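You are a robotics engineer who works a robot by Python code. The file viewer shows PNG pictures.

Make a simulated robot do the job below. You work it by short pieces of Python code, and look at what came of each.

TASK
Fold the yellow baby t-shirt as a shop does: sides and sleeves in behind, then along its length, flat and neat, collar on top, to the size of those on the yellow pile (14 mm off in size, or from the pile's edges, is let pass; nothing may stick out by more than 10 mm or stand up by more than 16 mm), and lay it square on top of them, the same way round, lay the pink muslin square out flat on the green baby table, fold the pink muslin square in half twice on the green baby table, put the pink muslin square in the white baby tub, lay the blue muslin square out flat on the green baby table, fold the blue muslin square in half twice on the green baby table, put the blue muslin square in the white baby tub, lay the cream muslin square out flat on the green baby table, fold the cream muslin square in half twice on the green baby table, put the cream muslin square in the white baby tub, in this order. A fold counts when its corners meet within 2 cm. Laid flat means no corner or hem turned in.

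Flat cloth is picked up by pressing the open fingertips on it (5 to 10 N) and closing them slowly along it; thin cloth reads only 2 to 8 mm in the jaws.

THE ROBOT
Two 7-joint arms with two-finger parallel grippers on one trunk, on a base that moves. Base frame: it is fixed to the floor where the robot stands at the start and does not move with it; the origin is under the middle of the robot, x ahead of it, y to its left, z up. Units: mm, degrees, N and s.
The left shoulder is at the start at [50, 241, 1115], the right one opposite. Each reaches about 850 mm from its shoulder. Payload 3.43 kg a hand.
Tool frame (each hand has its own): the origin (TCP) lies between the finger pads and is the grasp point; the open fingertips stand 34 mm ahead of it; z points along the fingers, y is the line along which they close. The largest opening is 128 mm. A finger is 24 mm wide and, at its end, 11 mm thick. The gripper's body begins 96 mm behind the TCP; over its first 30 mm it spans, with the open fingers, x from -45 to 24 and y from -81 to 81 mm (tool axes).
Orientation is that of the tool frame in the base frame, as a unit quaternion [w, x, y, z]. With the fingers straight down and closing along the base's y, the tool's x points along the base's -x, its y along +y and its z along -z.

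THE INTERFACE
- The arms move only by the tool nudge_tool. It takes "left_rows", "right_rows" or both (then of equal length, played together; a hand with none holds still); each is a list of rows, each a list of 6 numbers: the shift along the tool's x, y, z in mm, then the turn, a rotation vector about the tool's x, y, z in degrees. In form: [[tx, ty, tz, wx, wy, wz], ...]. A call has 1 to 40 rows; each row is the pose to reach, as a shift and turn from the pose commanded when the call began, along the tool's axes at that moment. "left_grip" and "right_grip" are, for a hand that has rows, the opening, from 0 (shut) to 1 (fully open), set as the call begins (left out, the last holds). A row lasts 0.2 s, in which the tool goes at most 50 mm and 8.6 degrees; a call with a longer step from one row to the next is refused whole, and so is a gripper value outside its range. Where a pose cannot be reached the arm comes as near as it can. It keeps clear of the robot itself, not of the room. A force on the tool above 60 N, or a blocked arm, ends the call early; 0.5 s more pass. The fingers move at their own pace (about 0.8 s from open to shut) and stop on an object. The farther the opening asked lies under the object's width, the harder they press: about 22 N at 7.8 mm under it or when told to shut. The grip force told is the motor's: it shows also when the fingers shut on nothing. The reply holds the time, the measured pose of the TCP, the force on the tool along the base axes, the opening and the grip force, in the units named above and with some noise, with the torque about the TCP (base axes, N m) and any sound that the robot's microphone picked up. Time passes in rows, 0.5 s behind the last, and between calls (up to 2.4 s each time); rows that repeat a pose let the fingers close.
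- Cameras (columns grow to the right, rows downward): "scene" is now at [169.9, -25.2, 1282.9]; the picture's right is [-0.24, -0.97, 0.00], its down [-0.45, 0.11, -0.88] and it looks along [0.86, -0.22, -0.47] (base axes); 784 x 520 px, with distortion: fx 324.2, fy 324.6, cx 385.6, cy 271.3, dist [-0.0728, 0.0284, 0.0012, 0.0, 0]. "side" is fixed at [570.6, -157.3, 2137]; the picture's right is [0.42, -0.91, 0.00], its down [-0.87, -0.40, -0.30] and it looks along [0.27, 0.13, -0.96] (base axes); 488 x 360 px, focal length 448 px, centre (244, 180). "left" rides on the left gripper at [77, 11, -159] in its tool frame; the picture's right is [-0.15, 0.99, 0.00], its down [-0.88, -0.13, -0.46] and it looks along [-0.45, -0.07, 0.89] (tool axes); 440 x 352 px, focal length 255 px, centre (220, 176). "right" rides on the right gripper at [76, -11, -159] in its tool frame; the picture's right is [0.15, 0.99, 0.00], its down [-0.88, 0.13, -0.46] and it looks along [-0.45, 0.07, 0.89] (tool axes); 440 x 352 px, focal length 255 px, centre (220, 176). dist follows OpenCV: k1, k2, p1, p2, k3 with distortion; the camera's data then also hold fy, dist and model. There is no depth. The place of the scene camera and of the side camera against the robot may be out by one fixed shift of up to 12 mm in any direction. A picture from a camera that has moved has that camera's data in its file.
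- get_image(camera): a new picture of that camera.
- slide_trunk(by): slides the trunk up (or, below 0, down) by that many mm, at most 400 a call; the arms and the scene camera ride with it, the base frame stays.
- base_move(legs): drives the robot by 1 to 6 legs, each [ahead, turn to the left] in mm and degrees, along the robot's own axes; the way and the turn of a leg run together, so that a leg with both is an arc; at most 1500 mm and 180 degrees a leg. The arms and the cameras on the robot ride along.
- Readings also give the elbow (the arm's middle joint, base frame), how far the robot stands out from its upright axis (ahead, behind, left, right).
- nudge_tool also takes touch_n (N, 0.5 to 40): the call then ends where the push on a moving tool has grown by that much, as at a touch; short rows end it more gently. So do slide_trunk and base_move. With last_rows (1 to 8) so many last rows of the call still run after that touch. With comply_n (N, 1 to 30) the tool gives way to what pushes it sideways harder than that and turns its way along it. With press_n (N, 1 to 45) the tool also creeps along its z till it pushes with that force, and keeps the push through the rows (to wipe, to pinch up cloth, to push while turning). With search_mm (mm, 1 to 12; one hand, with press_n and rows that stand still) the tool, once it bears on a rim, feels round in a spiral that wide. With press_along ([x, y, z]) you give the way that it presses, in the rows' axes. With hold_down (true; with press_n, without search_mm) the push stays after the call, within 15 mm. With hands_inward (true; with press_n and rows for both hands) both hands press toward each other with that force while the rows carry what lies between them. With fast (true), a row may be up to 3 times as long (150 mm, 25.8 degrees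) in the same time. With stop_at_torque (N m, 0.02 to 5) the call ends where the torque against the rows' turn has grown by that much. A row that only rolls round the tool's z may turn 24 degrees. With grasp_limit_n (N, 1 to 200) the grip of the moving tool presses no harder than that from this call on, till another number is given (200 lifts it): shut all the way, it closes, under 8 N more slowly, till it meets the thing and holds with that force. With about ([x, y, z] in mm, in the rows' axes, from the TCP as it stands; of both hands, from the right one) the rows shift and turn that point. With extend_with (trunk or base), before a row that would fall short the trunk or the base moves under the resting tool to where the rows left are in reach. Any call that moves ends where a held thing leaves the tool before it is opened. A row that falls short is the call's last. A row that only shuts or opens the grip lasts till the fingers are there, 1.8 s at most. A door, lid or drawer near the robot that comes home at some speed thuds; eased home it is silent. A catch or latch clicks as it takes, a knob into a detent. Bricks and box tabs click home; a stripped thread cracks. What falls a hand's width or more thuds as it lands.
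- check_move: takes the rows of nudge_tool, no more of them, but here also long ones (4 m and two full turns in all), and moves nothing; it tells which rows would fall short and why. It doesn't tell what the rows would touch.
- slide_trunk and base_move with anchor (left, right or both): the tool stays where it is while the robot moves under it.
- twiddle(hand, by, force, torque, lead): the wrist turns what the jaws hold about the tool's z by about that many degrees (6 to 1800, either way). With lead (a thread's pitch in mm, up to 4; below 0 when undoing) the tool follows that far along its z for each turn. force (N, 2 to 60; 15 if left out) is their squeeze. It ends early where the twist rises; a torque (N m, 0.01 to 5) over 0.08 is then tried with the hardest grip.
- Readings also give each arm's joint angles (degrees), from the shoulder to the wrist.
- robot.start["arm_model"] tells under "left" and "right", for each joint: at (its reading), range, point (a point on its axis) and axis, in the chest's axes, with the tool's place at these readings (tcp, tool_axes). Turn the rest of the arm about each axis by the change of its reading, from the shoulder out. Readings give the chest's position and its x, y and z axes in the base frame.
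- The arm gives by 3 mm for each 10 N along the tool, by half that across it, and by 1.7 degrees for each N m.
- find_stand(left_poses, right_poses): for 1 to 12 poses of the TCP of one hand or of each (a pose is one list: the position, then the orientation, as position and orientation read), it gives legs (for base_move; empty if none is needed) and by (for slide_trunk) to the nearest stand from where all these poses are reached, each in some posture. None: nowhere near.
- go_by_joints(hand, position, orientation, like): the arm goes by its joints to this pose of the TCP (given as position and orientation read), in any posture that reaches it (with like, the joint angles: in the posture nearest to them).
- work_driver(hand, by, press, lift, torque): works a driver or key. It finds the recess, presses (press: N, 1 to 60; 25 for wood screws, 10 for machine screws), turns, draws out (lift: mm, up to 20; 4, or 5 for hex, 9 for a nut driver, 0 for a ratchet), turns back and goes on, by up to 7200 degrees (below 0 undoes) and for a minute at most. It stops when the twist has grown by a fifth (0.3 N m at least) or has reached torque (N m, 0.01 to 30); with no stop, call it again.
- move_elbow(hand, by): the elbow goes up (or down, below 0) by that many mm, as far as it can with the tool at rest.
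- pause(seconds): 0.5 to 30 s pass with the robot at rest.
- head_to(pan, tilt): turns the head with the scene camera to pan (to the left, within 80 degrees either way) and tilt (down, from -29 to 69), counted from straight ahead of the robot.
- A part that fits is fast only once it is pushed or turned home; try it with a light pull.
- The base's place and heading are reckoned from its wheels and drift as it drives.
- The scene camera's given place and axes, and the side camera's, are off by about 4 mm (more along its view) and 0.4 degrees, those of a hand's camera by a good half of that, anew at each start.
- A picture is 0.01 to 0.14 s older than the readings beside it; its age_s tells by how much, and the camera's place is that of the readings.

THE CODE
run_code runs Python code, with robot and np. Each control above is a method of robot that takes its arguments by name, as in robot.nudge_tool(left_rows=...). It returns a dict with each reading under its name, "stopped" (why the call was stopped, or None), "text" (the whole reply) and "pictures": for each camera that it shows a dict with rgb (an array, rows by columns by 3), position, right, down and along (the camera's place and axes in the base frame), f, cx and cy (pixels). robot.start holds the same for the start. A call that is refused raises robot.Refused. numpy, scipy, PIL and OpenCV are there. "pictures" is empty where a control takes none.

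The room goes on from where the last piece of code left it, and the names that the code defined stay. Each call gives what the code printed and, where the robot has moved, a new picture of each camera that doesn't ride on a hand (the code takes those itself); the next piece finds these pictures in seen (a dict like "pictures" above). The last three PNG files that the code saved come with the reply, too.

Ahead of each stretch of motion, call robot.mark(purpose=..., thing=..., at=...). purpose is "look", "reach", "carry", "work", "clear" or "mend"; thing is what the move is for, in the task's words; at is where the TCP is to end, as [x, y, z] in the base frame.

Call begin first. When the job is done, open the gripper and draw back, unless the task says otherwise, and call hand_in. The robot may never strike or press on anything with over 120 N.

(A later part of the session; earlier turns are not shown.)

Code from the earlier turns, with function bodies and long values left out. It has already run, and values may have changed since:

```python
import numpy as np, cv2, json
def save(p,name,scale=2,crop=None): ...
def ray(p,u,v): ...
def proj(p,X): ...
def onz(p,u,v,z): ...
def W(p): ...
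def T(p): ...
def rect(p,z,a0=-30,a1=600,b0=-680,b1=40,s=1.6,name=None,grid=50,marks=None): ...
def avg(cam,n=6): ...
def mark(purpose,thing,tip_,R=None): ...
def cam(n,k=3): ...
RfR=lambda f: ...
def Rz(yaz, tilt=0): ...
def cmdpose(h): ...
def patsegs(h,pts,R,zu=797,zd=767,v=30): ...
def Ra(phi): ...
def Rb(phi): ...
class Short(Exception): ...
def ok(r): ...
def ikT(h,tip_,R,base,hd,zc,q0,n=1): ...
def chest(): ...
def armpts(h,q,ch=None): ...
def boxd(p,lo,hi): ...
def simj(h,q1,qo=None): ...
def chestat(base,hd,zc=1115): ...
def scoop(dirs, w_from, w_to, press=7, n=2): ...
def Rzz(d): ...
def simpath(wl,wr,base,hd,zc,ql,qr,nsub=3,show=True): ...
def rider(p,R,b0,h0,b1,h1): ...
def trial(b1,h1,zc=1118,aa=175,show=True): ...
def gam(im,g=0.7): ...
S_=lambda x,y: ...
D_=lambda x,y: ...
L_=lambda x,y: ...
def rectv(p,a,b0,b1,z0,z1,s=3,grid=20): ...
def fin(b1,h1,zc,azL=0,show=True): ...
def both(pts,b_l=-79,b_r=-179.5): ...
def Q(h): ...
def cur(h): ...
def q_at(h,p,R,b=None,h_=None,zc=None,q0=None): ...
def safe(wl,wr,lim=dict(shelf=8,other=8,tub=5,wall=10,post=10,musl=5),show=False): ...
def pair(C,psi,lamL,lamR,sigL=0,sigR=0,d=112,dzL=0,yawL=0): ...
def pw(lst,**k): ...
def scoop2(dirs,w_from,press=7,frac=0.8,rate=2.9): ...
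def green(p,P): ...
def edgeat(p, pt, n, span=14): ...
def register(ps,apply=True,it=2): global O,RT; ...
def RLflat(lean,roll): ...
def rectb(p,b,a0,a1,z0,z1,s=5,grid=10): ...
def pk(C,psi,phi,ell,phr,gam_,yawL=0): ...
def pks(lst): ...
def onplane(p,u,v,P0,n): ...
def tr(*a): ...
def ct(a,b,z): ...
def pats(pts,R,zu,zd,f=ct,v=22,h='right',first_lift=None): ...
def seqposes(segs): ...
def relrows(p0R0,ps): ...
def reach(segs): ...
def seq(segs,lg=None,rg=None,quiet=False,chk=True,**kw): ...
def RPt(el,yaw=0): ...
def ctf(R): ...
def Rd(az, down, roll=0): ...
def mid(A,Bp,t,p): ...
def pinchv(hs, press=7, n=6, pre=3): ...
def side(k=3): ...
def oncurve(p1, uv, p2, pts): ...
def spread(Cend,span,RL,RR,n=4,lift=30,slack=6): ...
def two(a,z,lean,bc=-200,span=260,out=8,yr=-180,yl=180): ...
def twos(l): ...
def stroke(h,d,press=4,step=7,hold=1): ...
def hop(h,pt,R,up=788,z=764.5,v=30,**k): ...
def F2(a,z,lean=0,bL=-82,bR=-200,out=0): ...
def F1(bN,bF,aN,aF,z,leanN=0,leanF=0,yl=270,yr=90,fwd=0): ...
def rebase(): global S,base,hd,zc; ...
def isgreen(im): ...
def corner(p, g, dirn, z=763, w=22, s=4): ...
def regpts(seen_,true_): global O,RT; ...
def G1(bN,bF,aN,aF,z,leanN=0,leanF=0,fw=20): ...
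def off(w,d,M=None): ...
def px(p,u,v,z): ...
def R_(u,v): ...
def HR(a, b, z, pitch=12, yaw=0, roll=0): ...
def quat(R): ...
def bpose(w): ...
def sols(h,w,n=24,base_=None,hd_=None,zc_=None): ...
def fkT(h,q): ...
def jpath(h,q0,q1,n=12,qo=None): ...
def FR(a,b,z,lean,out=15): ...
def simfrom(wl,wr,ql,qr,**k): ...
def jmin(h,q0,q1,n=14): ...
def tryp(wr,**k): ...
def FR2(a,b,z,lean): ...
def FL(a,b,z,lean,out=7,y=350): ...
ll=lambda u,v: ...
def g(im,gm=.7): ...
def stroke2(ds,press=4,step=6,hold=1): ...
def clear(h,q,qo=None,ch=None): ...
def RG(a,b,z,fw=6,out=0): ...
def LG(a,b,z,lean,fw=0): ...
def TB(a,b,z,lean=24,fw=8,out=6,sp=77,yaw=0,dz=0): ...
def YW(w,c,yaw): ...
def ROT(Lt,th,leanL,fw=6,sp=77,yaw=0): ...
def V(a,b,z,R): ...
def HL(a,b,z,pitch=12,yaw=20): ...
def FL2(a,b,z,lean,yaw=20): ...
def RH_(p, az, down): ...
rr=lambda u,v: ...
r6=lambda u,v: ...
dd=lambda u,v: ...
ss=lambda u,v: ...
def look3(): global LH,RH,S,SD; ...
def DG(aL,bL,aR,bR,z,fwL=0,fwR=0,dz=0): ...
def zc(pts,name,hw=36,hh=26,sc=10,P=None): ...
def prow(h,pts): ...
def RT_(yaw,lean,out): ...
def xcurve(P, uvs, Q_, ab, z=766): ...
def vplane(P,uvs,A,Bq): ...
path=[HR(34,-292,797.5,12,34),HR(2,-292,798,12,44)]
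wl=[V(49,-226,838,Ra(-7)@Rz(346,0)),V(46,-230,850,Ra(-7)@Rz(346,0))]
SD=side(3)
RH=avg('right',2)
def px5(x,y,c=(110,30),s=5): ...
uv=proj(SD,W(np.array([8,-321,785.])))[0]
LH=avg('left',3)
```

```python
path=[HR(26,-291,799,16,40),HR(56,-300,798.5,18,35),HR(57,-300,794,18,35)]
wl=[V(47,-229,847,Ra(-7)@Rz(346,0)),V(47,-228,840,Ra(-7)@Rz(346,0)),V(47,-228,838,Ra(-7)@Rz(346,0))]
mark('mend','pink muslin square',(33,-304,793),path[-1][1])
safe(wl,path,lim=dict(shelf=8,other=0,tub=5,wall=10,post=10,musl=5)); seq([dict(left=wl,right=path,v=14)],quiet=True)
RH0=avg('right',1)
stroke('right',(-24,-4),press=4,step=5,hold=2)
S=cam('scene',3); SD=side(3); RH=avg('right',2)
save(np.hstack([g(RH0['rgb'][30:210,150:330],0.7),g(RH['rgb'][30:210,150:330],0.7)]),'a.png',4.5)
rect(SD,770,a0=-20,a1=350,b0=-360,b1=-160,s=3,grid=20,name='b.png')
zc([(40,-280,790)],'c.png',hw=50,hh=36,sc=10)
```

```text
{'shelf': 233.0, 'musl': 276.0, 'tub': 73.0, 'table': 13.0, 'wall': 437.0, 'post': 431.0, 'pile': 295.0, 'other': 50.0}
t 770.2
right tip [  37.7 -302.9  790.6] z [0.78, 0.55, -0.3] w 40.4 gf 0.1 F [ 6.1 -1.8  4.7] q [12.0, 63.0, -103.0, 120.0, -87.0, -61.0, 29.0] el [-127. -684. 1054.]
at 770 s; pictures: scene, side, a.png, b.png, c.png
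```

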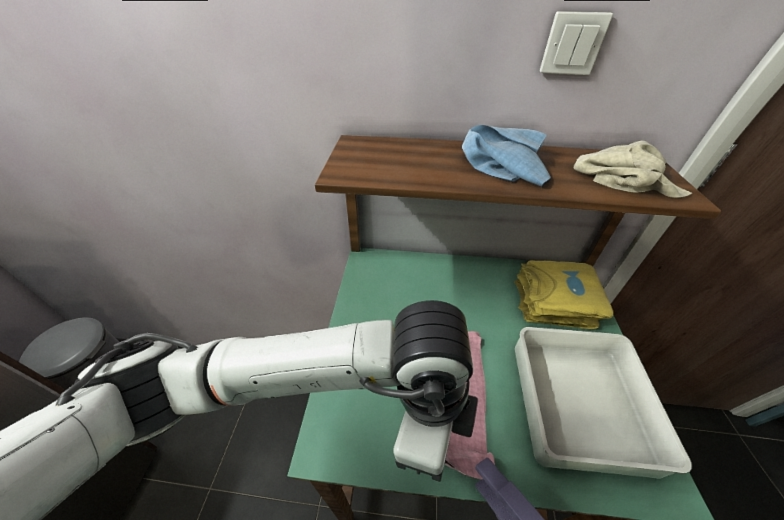

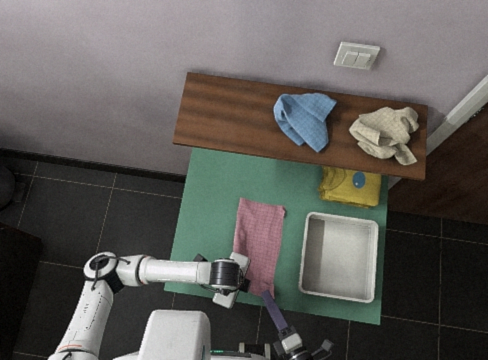

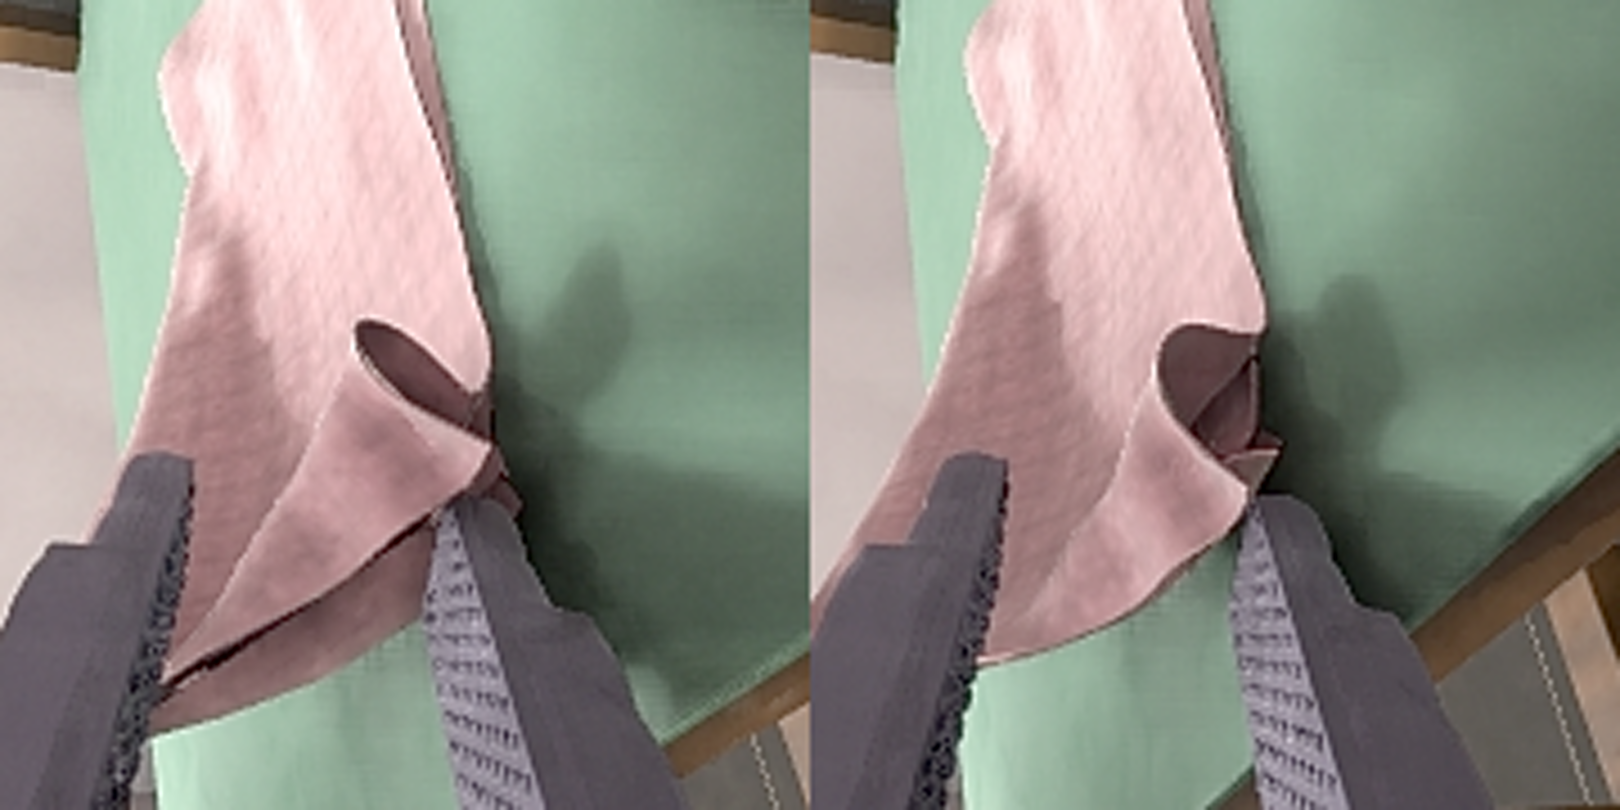

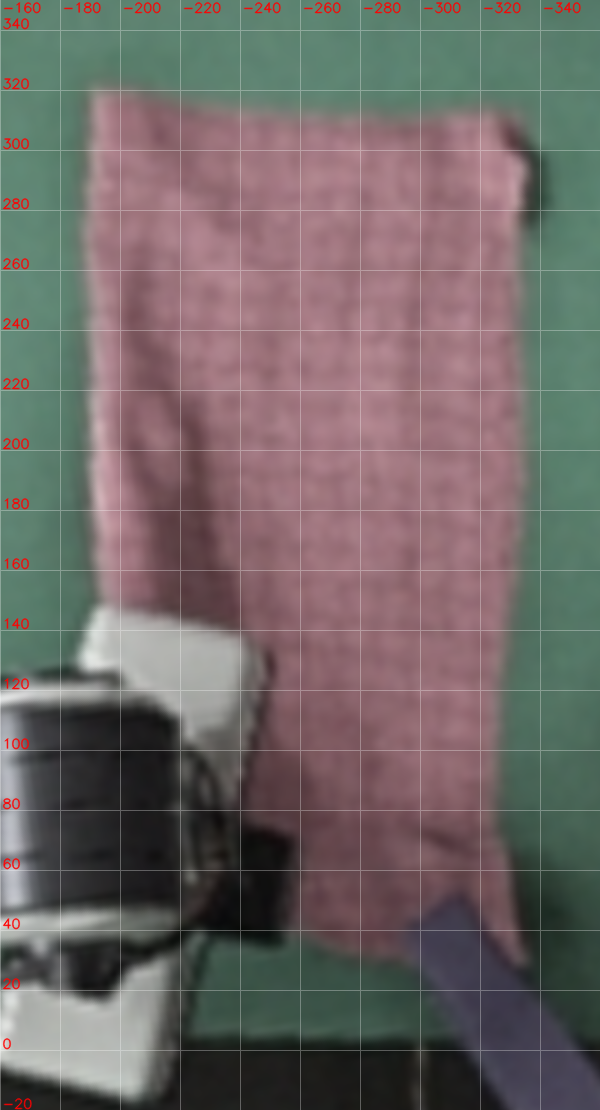

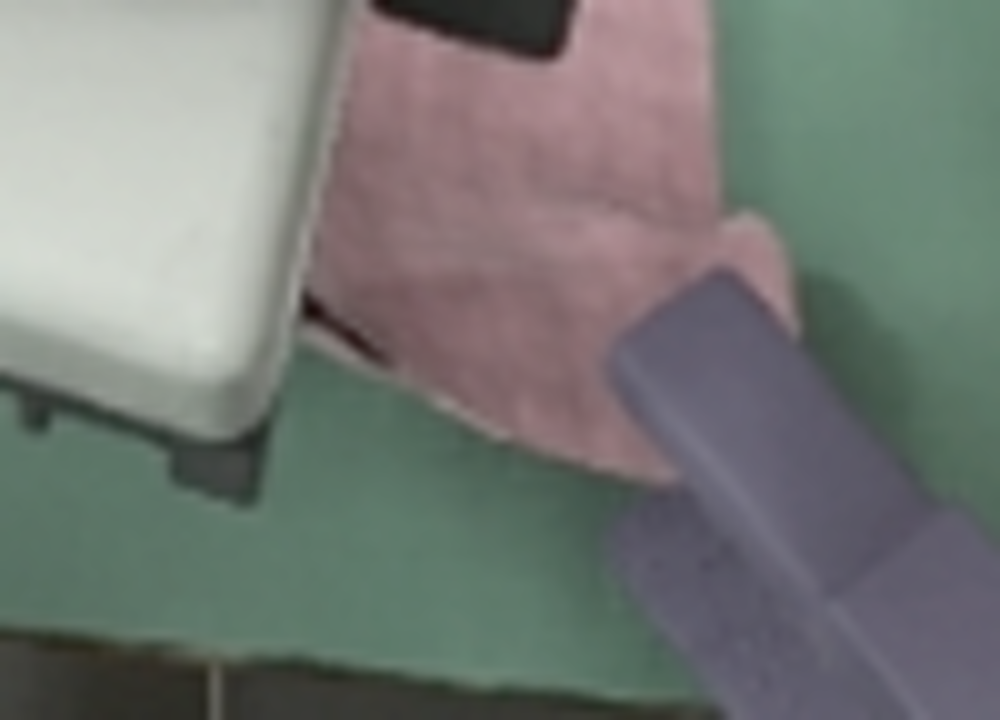

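```python
for r_ in (35,-35): print(r_,HR(0,0,0,12,44,r_)[1].round(2).tolist())
vplane(RH,[(150+(x-810)/4.5,30+y/4.5) for x,y in [(985,663),(1060,648),(1130,618),(1190,565),(1248,492)]],(38,-255),(30,-295))
vplane(S,[tuple(np.array(proj(S,W(np.array([40,-280,790.])))[0]).astype(int)+np.array([x/10-50,y/10-36])) for x,y in [(305,330),(385,375),(500,440),(600,472),(675,483)]],(38,-255),(30,-295))
for sg in (1,-1):
    path=[HR(12,-312,799,16,38),HR(2,-290,804,14,44,sg*18),HR(8,-272,804,12,46,sg*35),HR(34,-266,803,12,44,sg*35),HR(58,-270,802,12,40,sg*30),HR(64,-288,802,12,32,sg*15),HR(62,-300,803,12,26,0)]
    print(sg,reach([dict(right=path,v=12)]))
```

```text
35 [[0.48, -0.52, 0.7], [-0.67, 0.29, 0.68], [-0.56, -0.8, -0.21]]
-35 [[0.65, 0.28, 0.7], [-0.51, -0.53, 0.68], [0.56, -0.8, -0.21]]
(188.88888888888889, 177.33333333333334) [  36.9 -260.3  809.8]
(205.55555555555554, 174.0) [  34.8 -271.2  796.8]
(221.11111111111111, 167.33333333333334) [  30.7 -291.3  788.8]
(234.44444444444446, 155.55555555555554) [  25.  -320.   788.3]
(247.33333333333331, 139.33333333333331) [  19.2 -349.2  791.4]
(np.float64(445.5), np.float64(464.0)) [  39.3 -248.7  800.6]
(np.float64(453.5), np.float64(468.5)) [  36.6 -262.1  791. ]
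(np.float64(465.0), np.float64(475.0)) [  32.6 -282.   776.8]
(np.float64(475.0), np.float64(478.2)) [  29.6 -297.1  776.6]
(np.float64(482.5), np.float64(479.3)) [  27.6 -307.   783. ]
1 (18, "right hand would fall short: row 7, 8, 9, 10 (row 7: the arm would meet the robot's body; short by 5.0 mm and 4.0 degrees; another posture of the arm reaches the last pose; with extend_with the robot looks for a place from which the rows are in reach)")
-1 (20, "right hand would fall short: row 8, 9, 10, 11 (row 8: the arm would meet the robot's body; short by 6.0 mm and 5.0 degrees; another posture of the arm reaches the last pose; with extend_with the robot looks for a place from which the rows are in reach)")
at 770 s; pictures: scene, side
```

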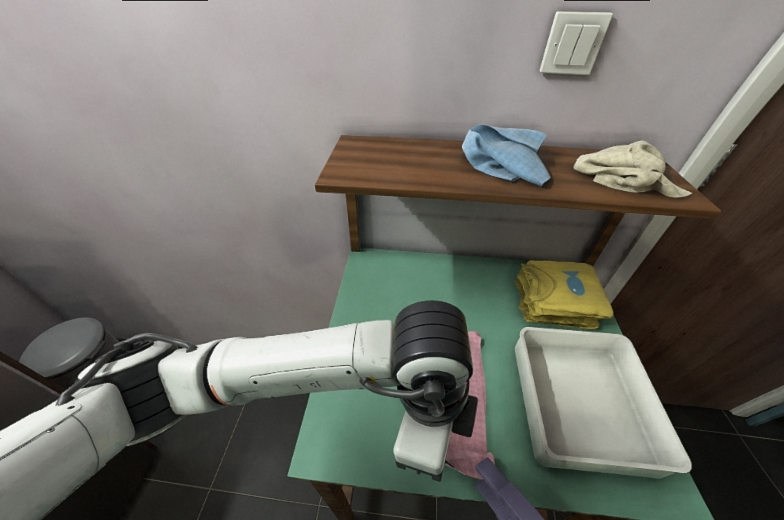

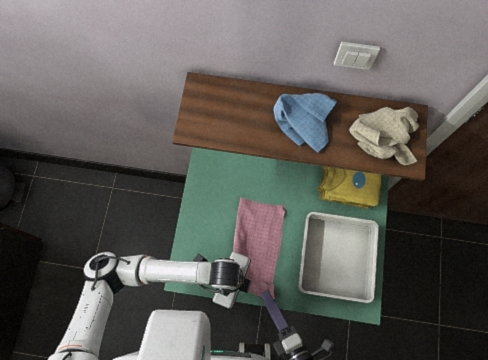

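```python
for y0 in (49,52,55):
    path=[HR(20,-312,797,16,40),HR(6,-296,800,14,47,16),HR(16,-274,799,12,y0,35),HR(42,-267,798.5,12,y0-1,35),HR(66,-268,799.5,12,y0-5,33)]
    rest=[HR(68,-283,804,12,36,16),HR(62,-296,806,12,28,0)]
    N,t=reach([dict(right=path+rest,v=12)]); print(y0,N,t)
    if 'every row' in t: break
mark('reach','pink muslin square',path[-1][0],path[-1][1])
safe(None,path,lim=dict(shelf=8,other=5,tub=5,wall=10,post=10,musl=5)); seq([dict(right=path,v=14)])
S=cam('scene',3); SD=side(3); RH=avg('right',2)
save(g(RH['rgb'],0.7),'a.png',5,(110,30,330,210))
zc([(40,-280,790)],'c.png',hw=50,hh=36,sc=10)
```

```text
49 18 every row is in reach
{'shelf': 233.0, 'musl': 277.0, 'tub': 50.0, 'table': 9.0, 'wall': 436.0, 'post': 433.0, 'pile': 295.0, 'other': 28.0}
right off by 4.4
t 773.2 rows 13
right tip [  62.1 -268.6  796.5] z [0.69, 0.68, -0.22] w 41.8 gf 0.1 F [ 0.6 -2.2 -1.5] q [18.0, 62.0, -101.0, 116.0, -94.0, -51.0, 72.0] el [-109. -680. 1054.]
at 773 s; pictures: scene, side, a.png, c.png
```

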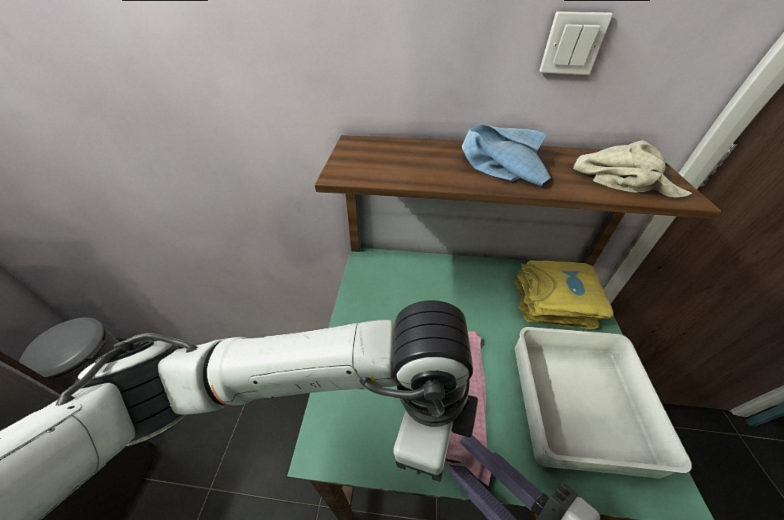

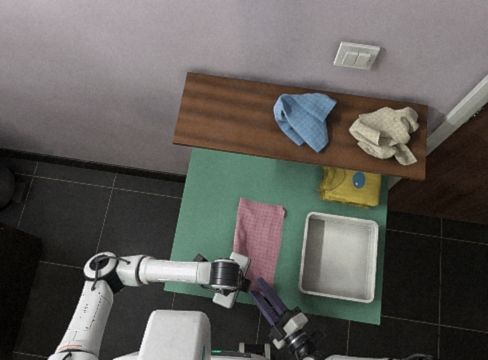

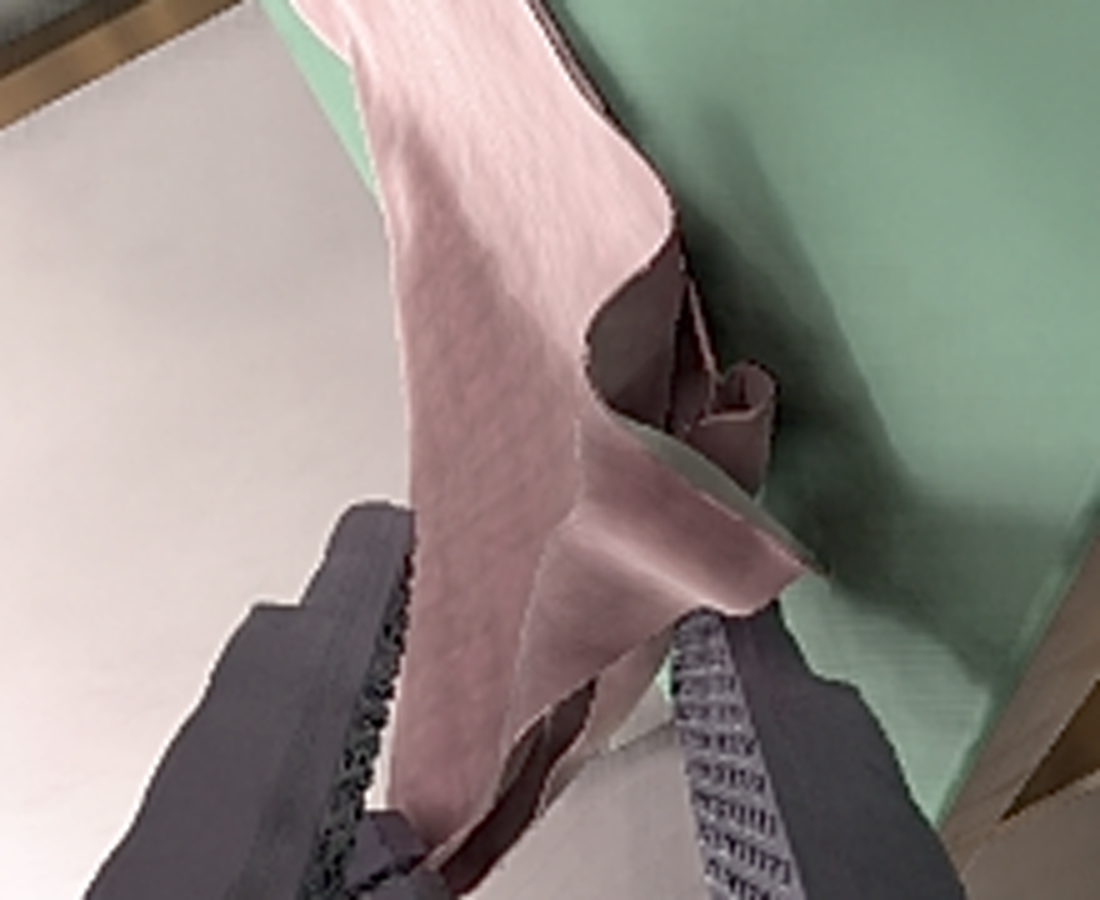

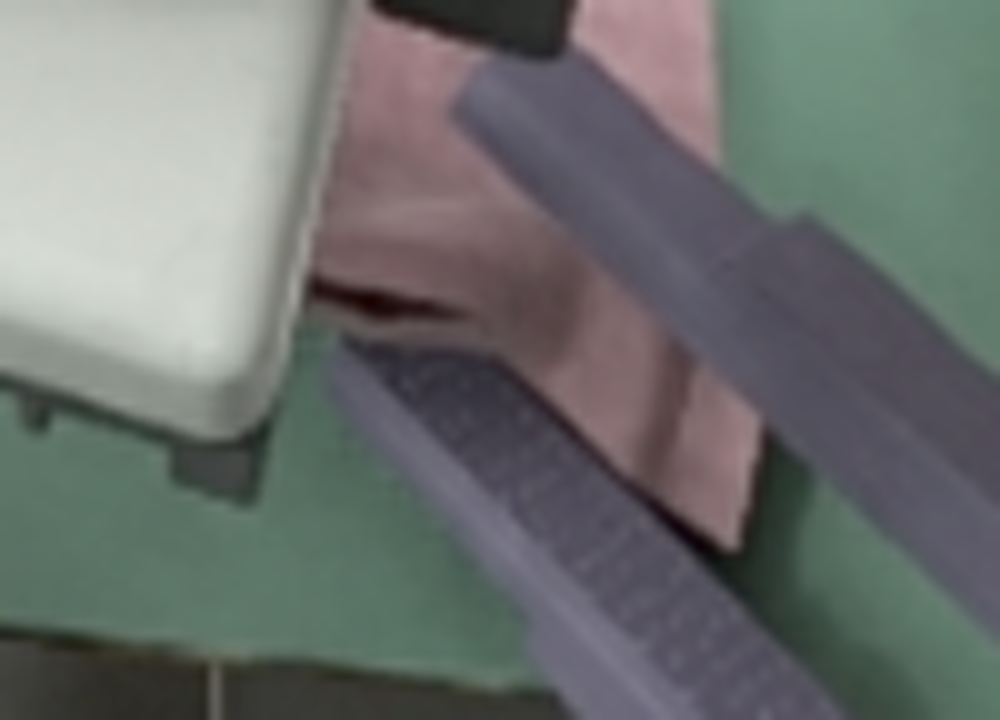

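```python
wl=[V(46,-228,852,Ra(-7)@Rz(346,0)),V(36,-230,866,Ra(-7)@Rz(346,0))]
mark('mend','pink muslin square',wl[-1][0],wl[-1][1])
safe(wl,None); seq([dict(left=wl,v=10)])
S=cam('scene',3); SD=side(3); RH=avg('right',2)
save(g(RH['rgb'],0.7),'a.png',5,(110,30,330,210))
zc([(40,-280,790)],'c.png',hw=50,hh=36,sc=10)
rect(SD,770,a0=-20,a1=350,b0=-360,b1=-160,s=3,grid=20,name='b.png')
```

```text
{'shelf': 233.0, 'musl': 276.0, 'tub': 52.0, 'table': 12.0, 'wall': 436.0, 'post': 431.0, 'pile': 298.0, 'other': 30.0}
t 774.9 rows 6
left tip [  35.4 -229.4  865.4] z [-0.0, -0.12, -0.99] w 1.6 gf 22.0 F [ 0.4 -0.4  0.9] q [55.0, 4.0, -75.0, 111.0, -121.0, 104.0, 167.0] el [  21.   86. 1034.]
at 775 s; pictures: scene, side, a.png, c.png, b.png
```

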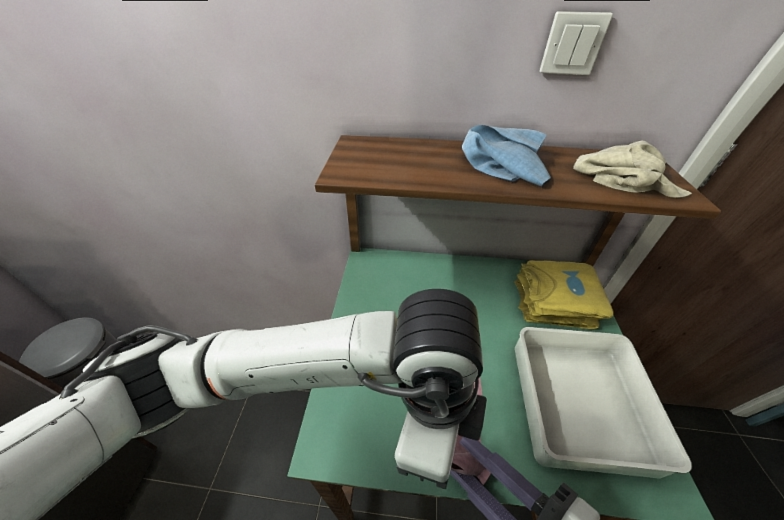

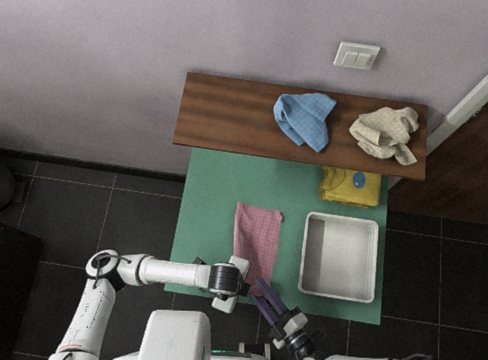

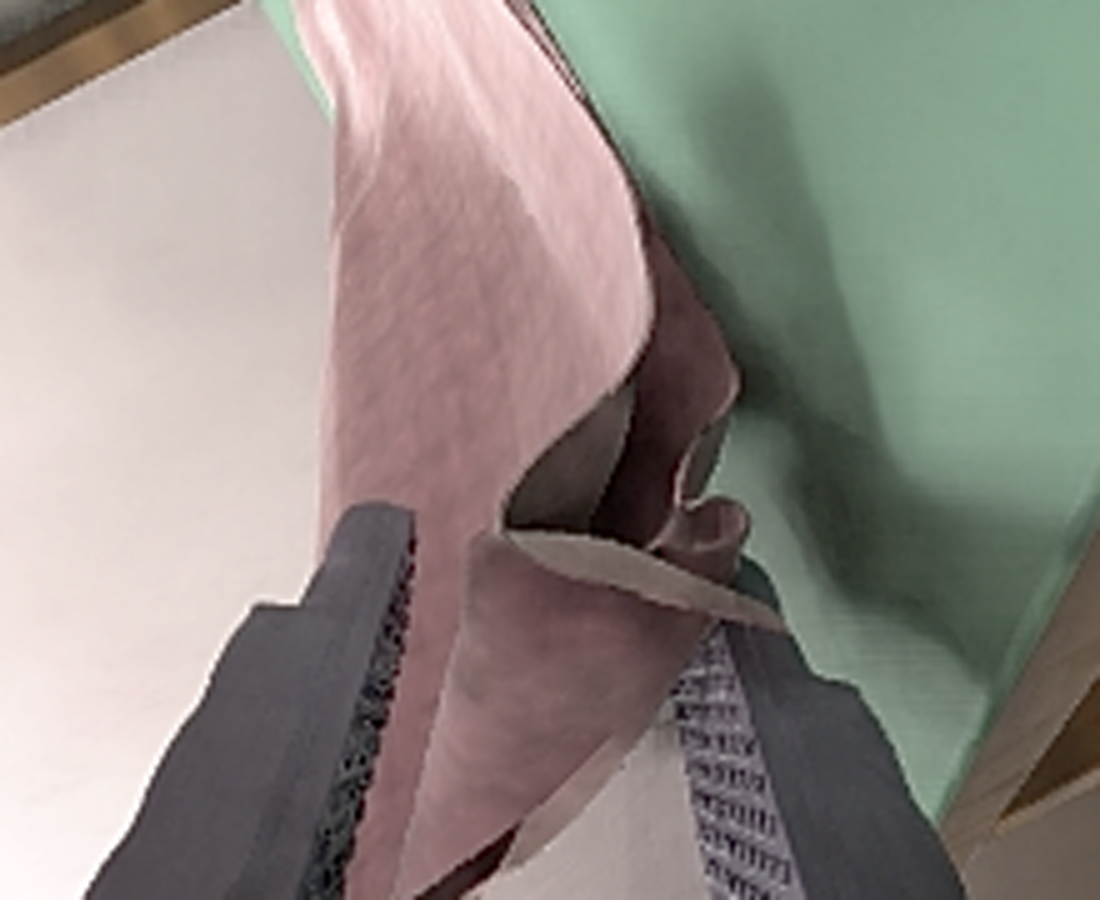

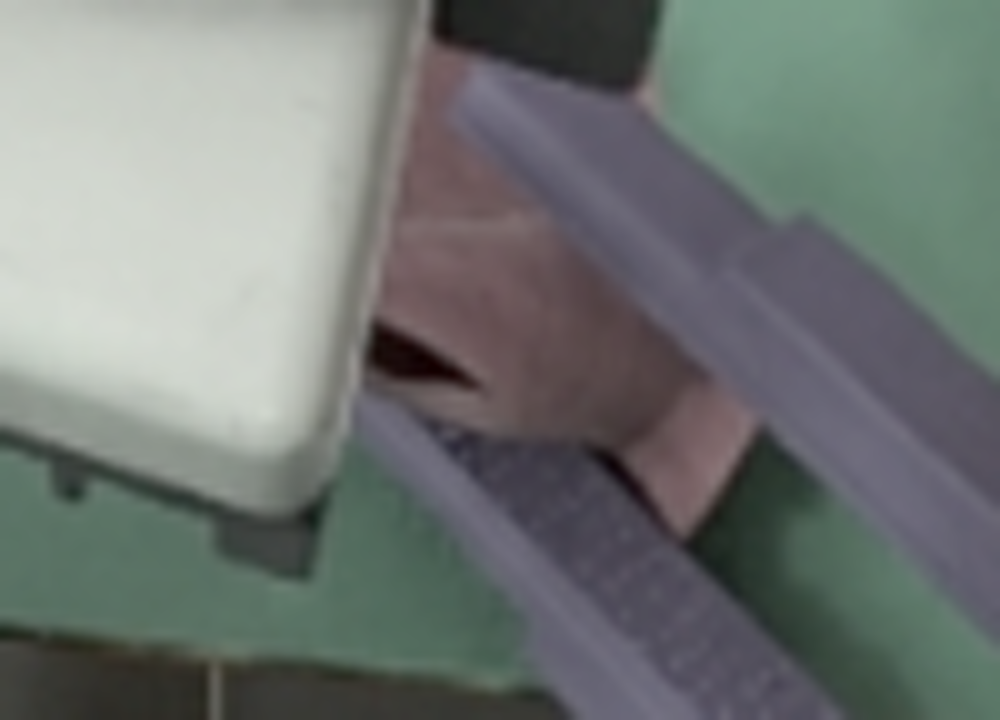

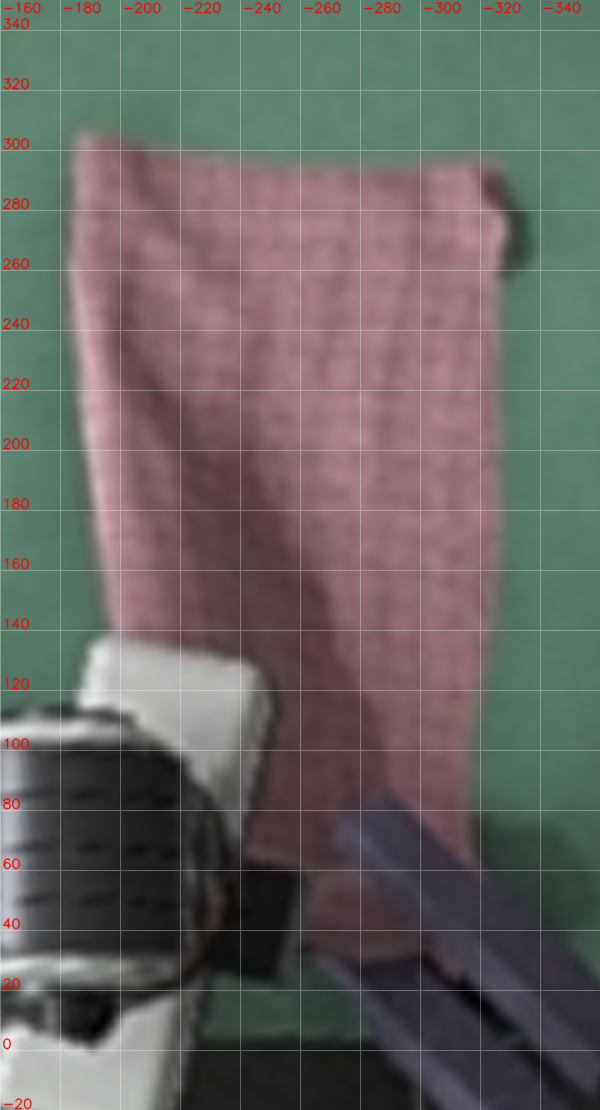

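```python
for y0 in (50,53,56):
    path=[HR(30,-272,798,12,y0-2,35),HR(-8,-284,798,12,y0,38)]
    N,t=reach([dict(right=path,v=12)]); print(y0,N,t)
    if 'every row' in t: break
mark('mend','pink muslin square',path[-1][0],path[-1][1])
safe(None,path,lim=dict(shelf=8,other=5,tub=5,wall=10,post=10,musl=5)); seq([dict(right=path,v=16)])
S=cam('scene',3); SD=side(3); RH=avg('right',2)
save(g(RH['rgb'],0.7),'a.png',5,(110,30,330,210))
zc([(30,-280,790)],'c.png',hw=50,hh=36,sc=10)
rect(SD,780,a0=-40,a1=330,b0=-360,b1=-160,s=3,grid=20,name='b.png')
```

```text
50 8 right hand would fall short: row 7, 8 (row 7: the arm would meet the robot's body; short by 8.0 mm and 1.0 degrees; no clear posture reaches the last pose from here; it does with the base -100.0 mm ahead and 0.0 to the left; it does with the tool turned by [-10.0, 7.0, 9.0] degrees about the base axes; with extend_with the robot looks for a place from which the rows are in reach)
53 8 every row is in reach
{'shelf': 243.0, 'musl': 284.0, 'tub': 52.0, 'table': 12.0, 'wall': 448.0, 'post': 439.0, 'pile': 298.0, 'other': 52.0}
t 776.7 rows 7
right tip [  -8.3 -283.5  798.2] z [0.59, 0.78, -0.21] w 41.8 gf 0.1 F [-0.4 -2.7 -0.7] q [18.0, 67.0, -109.0, 115.0, -110.0, -54.0, 83.0] el [-119. -693. 1074.]
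at 777 s; pictures: scene, side, a.png, c.png, b.png
```

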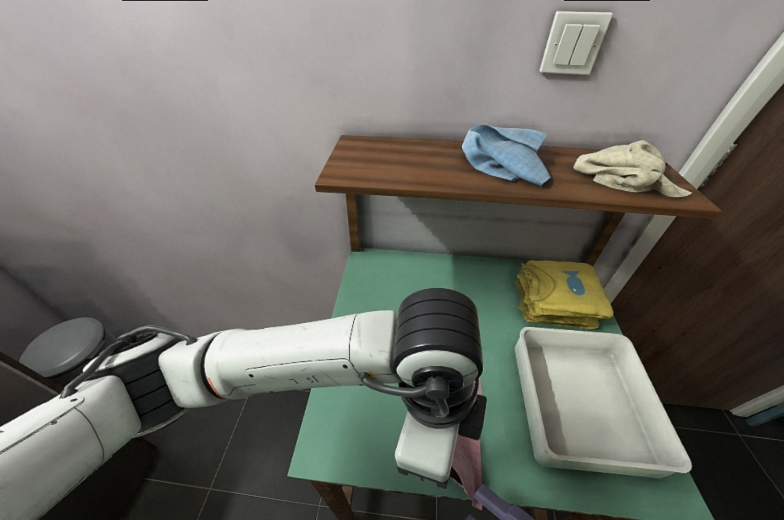

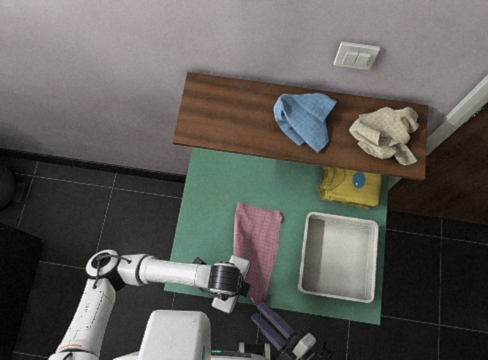

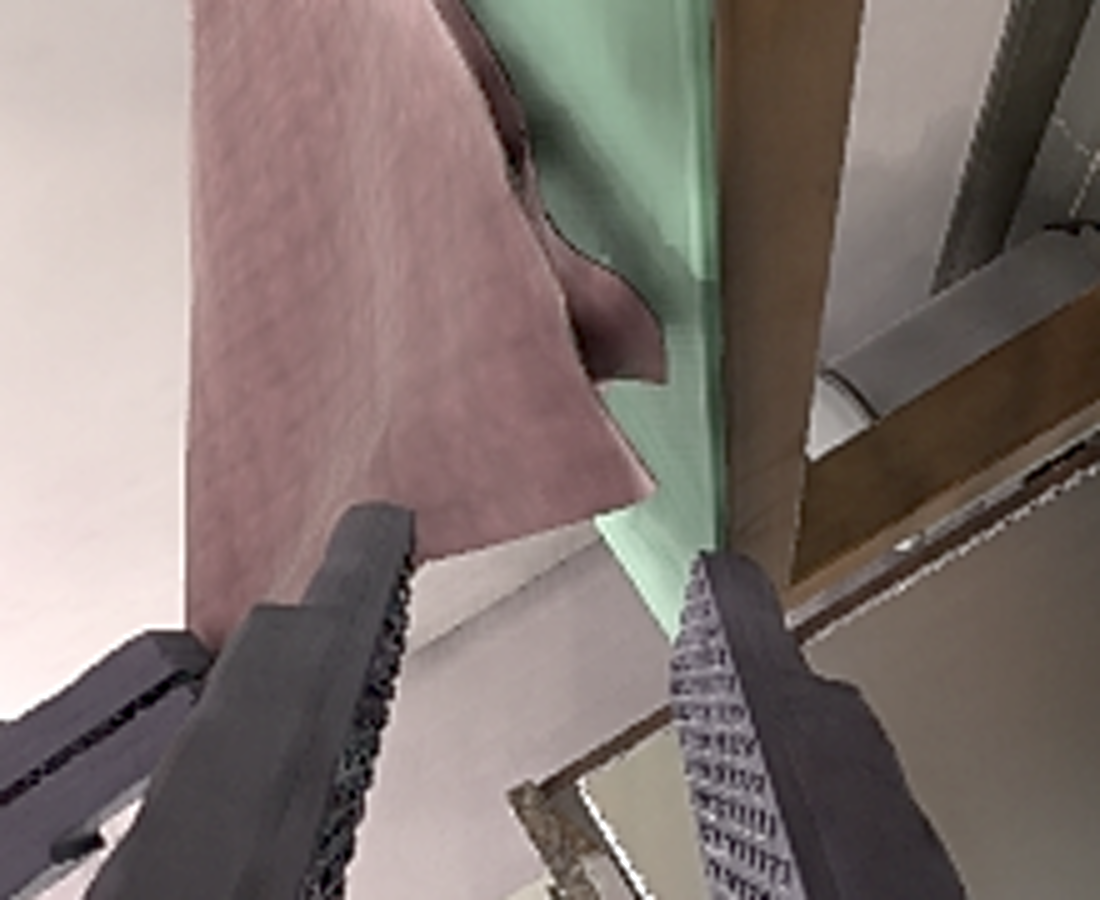

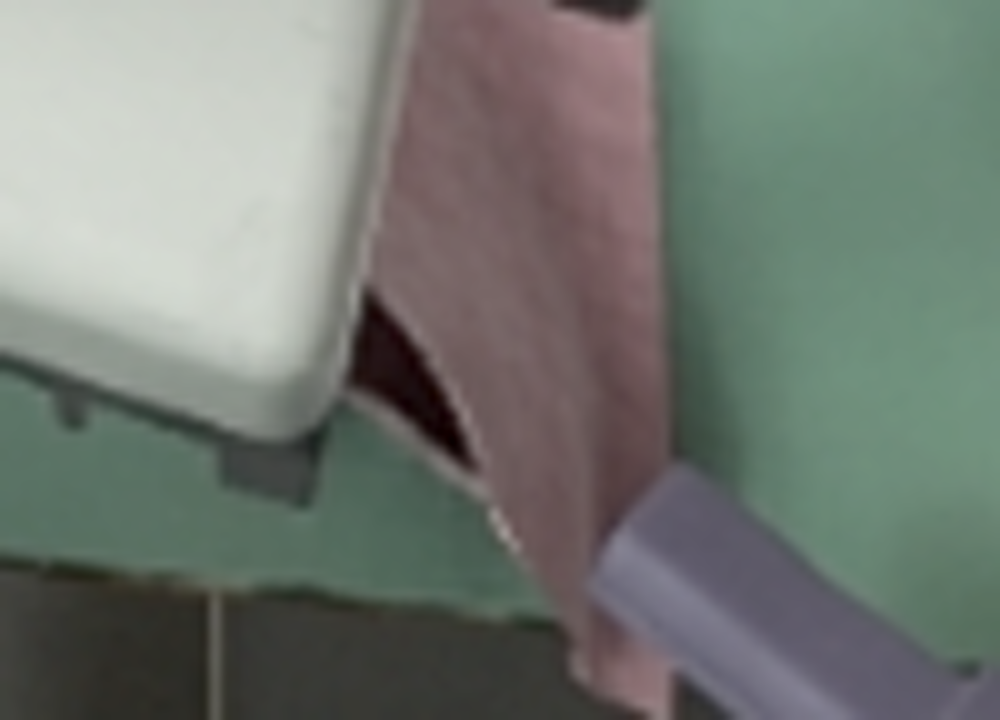

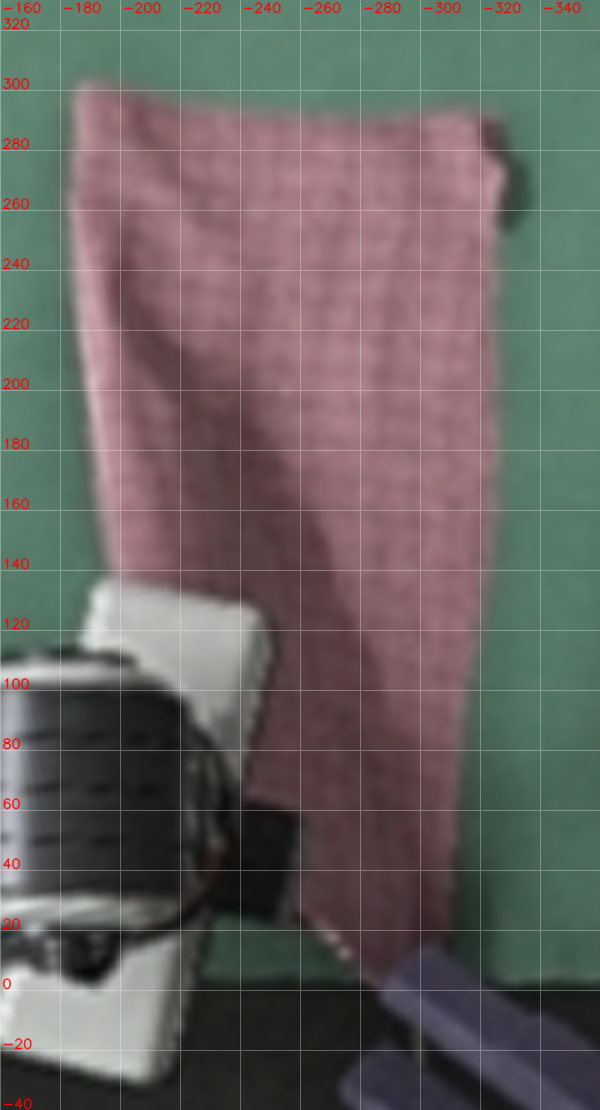

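```python
wl=[V(18,-227,848,Ra(-7)@Rz(346,0)),V(0,-221,820,Ra(-7)@Rz(346,0)),V(-8,-216,796,Ra(-7)@Rz(346,0))]
for y0 in (48,51,54):
    path=[HR(-16,-296,790,12,y0+2,26),HR(-18,-304,778,12,y0,12),HR(-16,-306,768,12,y0,0)]
    N,t=reach([dict(left=wl,right=path,v=12)]); print(y0,N,t)
    if 'every row' in t: break
mark('mend','pink muslin square',wl[-1][0],wl[-1][1])
safe(wl,path,lim=dict(shelf=8,other=5,tub=5,wall=10,post=10,musl=5)); seq([dict(left=wl,right=path,v=11)],rg=62)
S=cam('scene',3); SD=side(3); RH=avg('right',2)
save(g(RH['rgb'],0.7),'a.png',5,(110,30,330,210))
zc([(30,-280,780)],'c.png',hw=50,hh=36,sc=10)
rect(SD,767,a0=-50,a1=320,b0=-360,b1=-160,s=3,grid=20,name='b.png')
```

```text
48 10 every row is in reach
{'shelf': 243.0, 'musl': 284.0, 'tub': 92.0, 'table': 10.0, 'wall': 448.0, 'post': 439.0, 'pile': 341.0, 'other': 66.0}
t 779.2 rows 10
left tip [  -8.8 -216.   796.1] z [-0.01, -0.12, -0.99] w 1.6 gf 21.8 F [ 0.1 -1.4  1.9] q [47.0, 9.0, -84.0, 115.0, -130.0, 98.0, 169.0] el [ -10.  109. 1000.]
right tip [ -16.1 -305.9  767.7] z [0.66, 0.72, -0.2] w 62.0 gf 0.0 F [ 0.7 -1.1 -1.3] q [10.0, 63.0, -106.0, 107.0, -110.0, -61.0, 46.0] el [-133. -685. 1053.]
at 779 s; pictures: scene, side, a.png, c.png, b.png
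```

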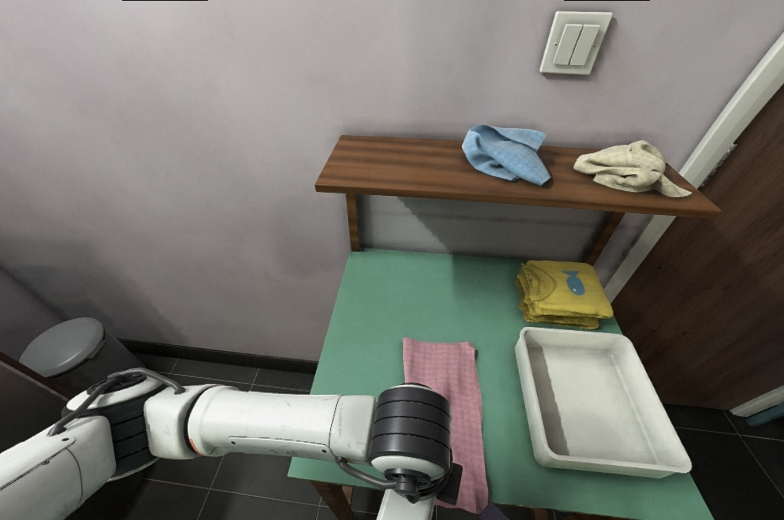

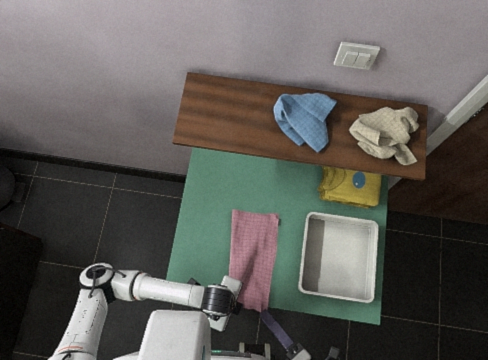

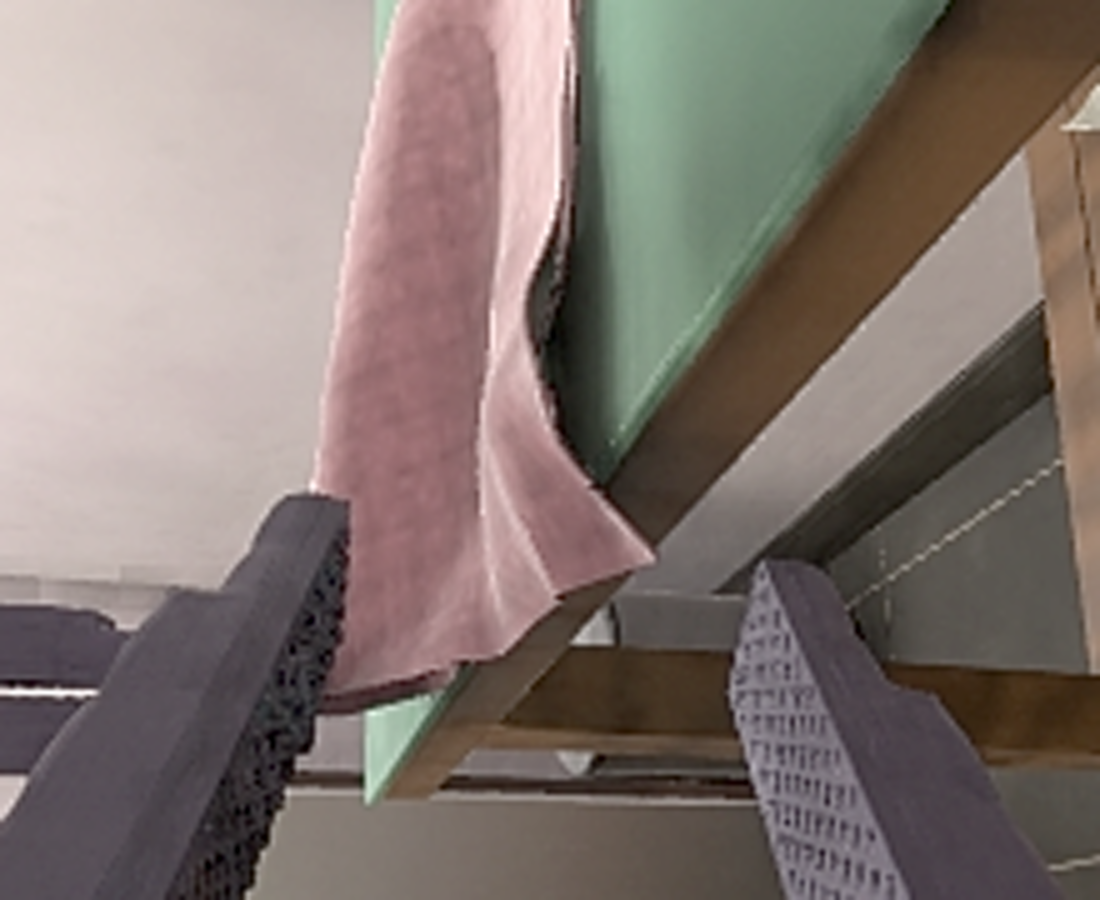

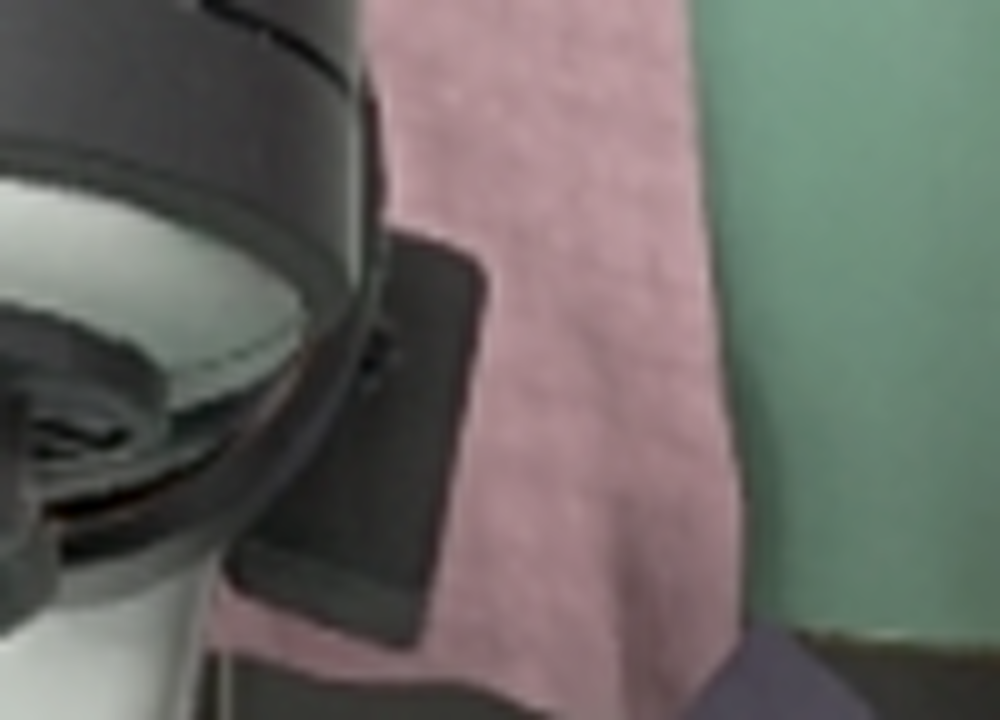

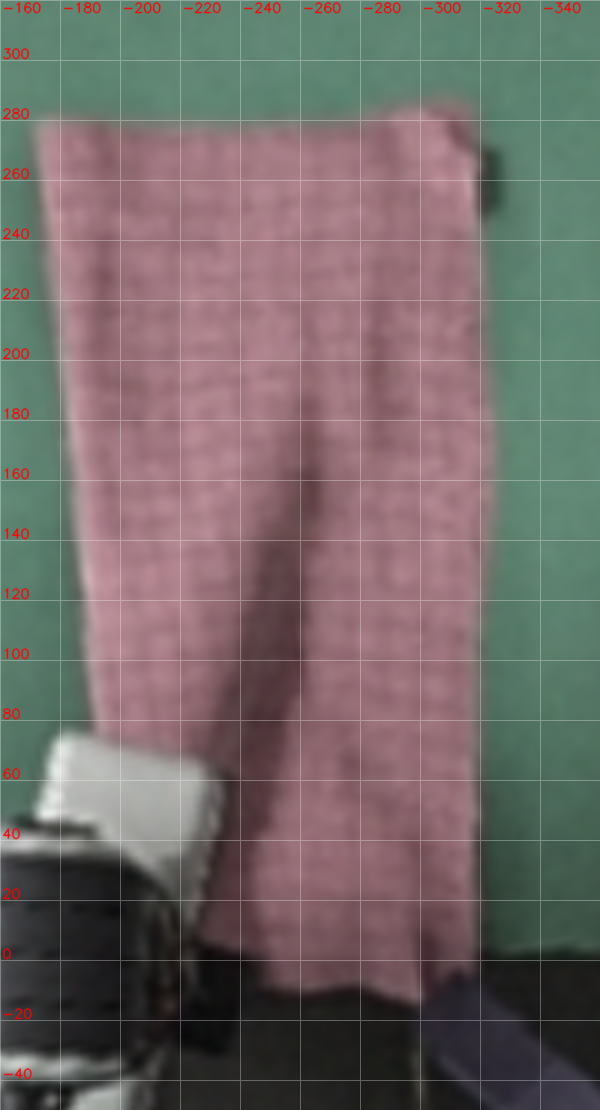

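```python
RH=avg('right',8); save(g(RH['rgb'],0.5),'a.png',10,(185,55,265,175))
S=cam('scene',6); zc([(275,-305,770)],'b.png',hw=30,hh=22,sc=14)
```

```text
at 779 s; pictures: a.png, b.png
```

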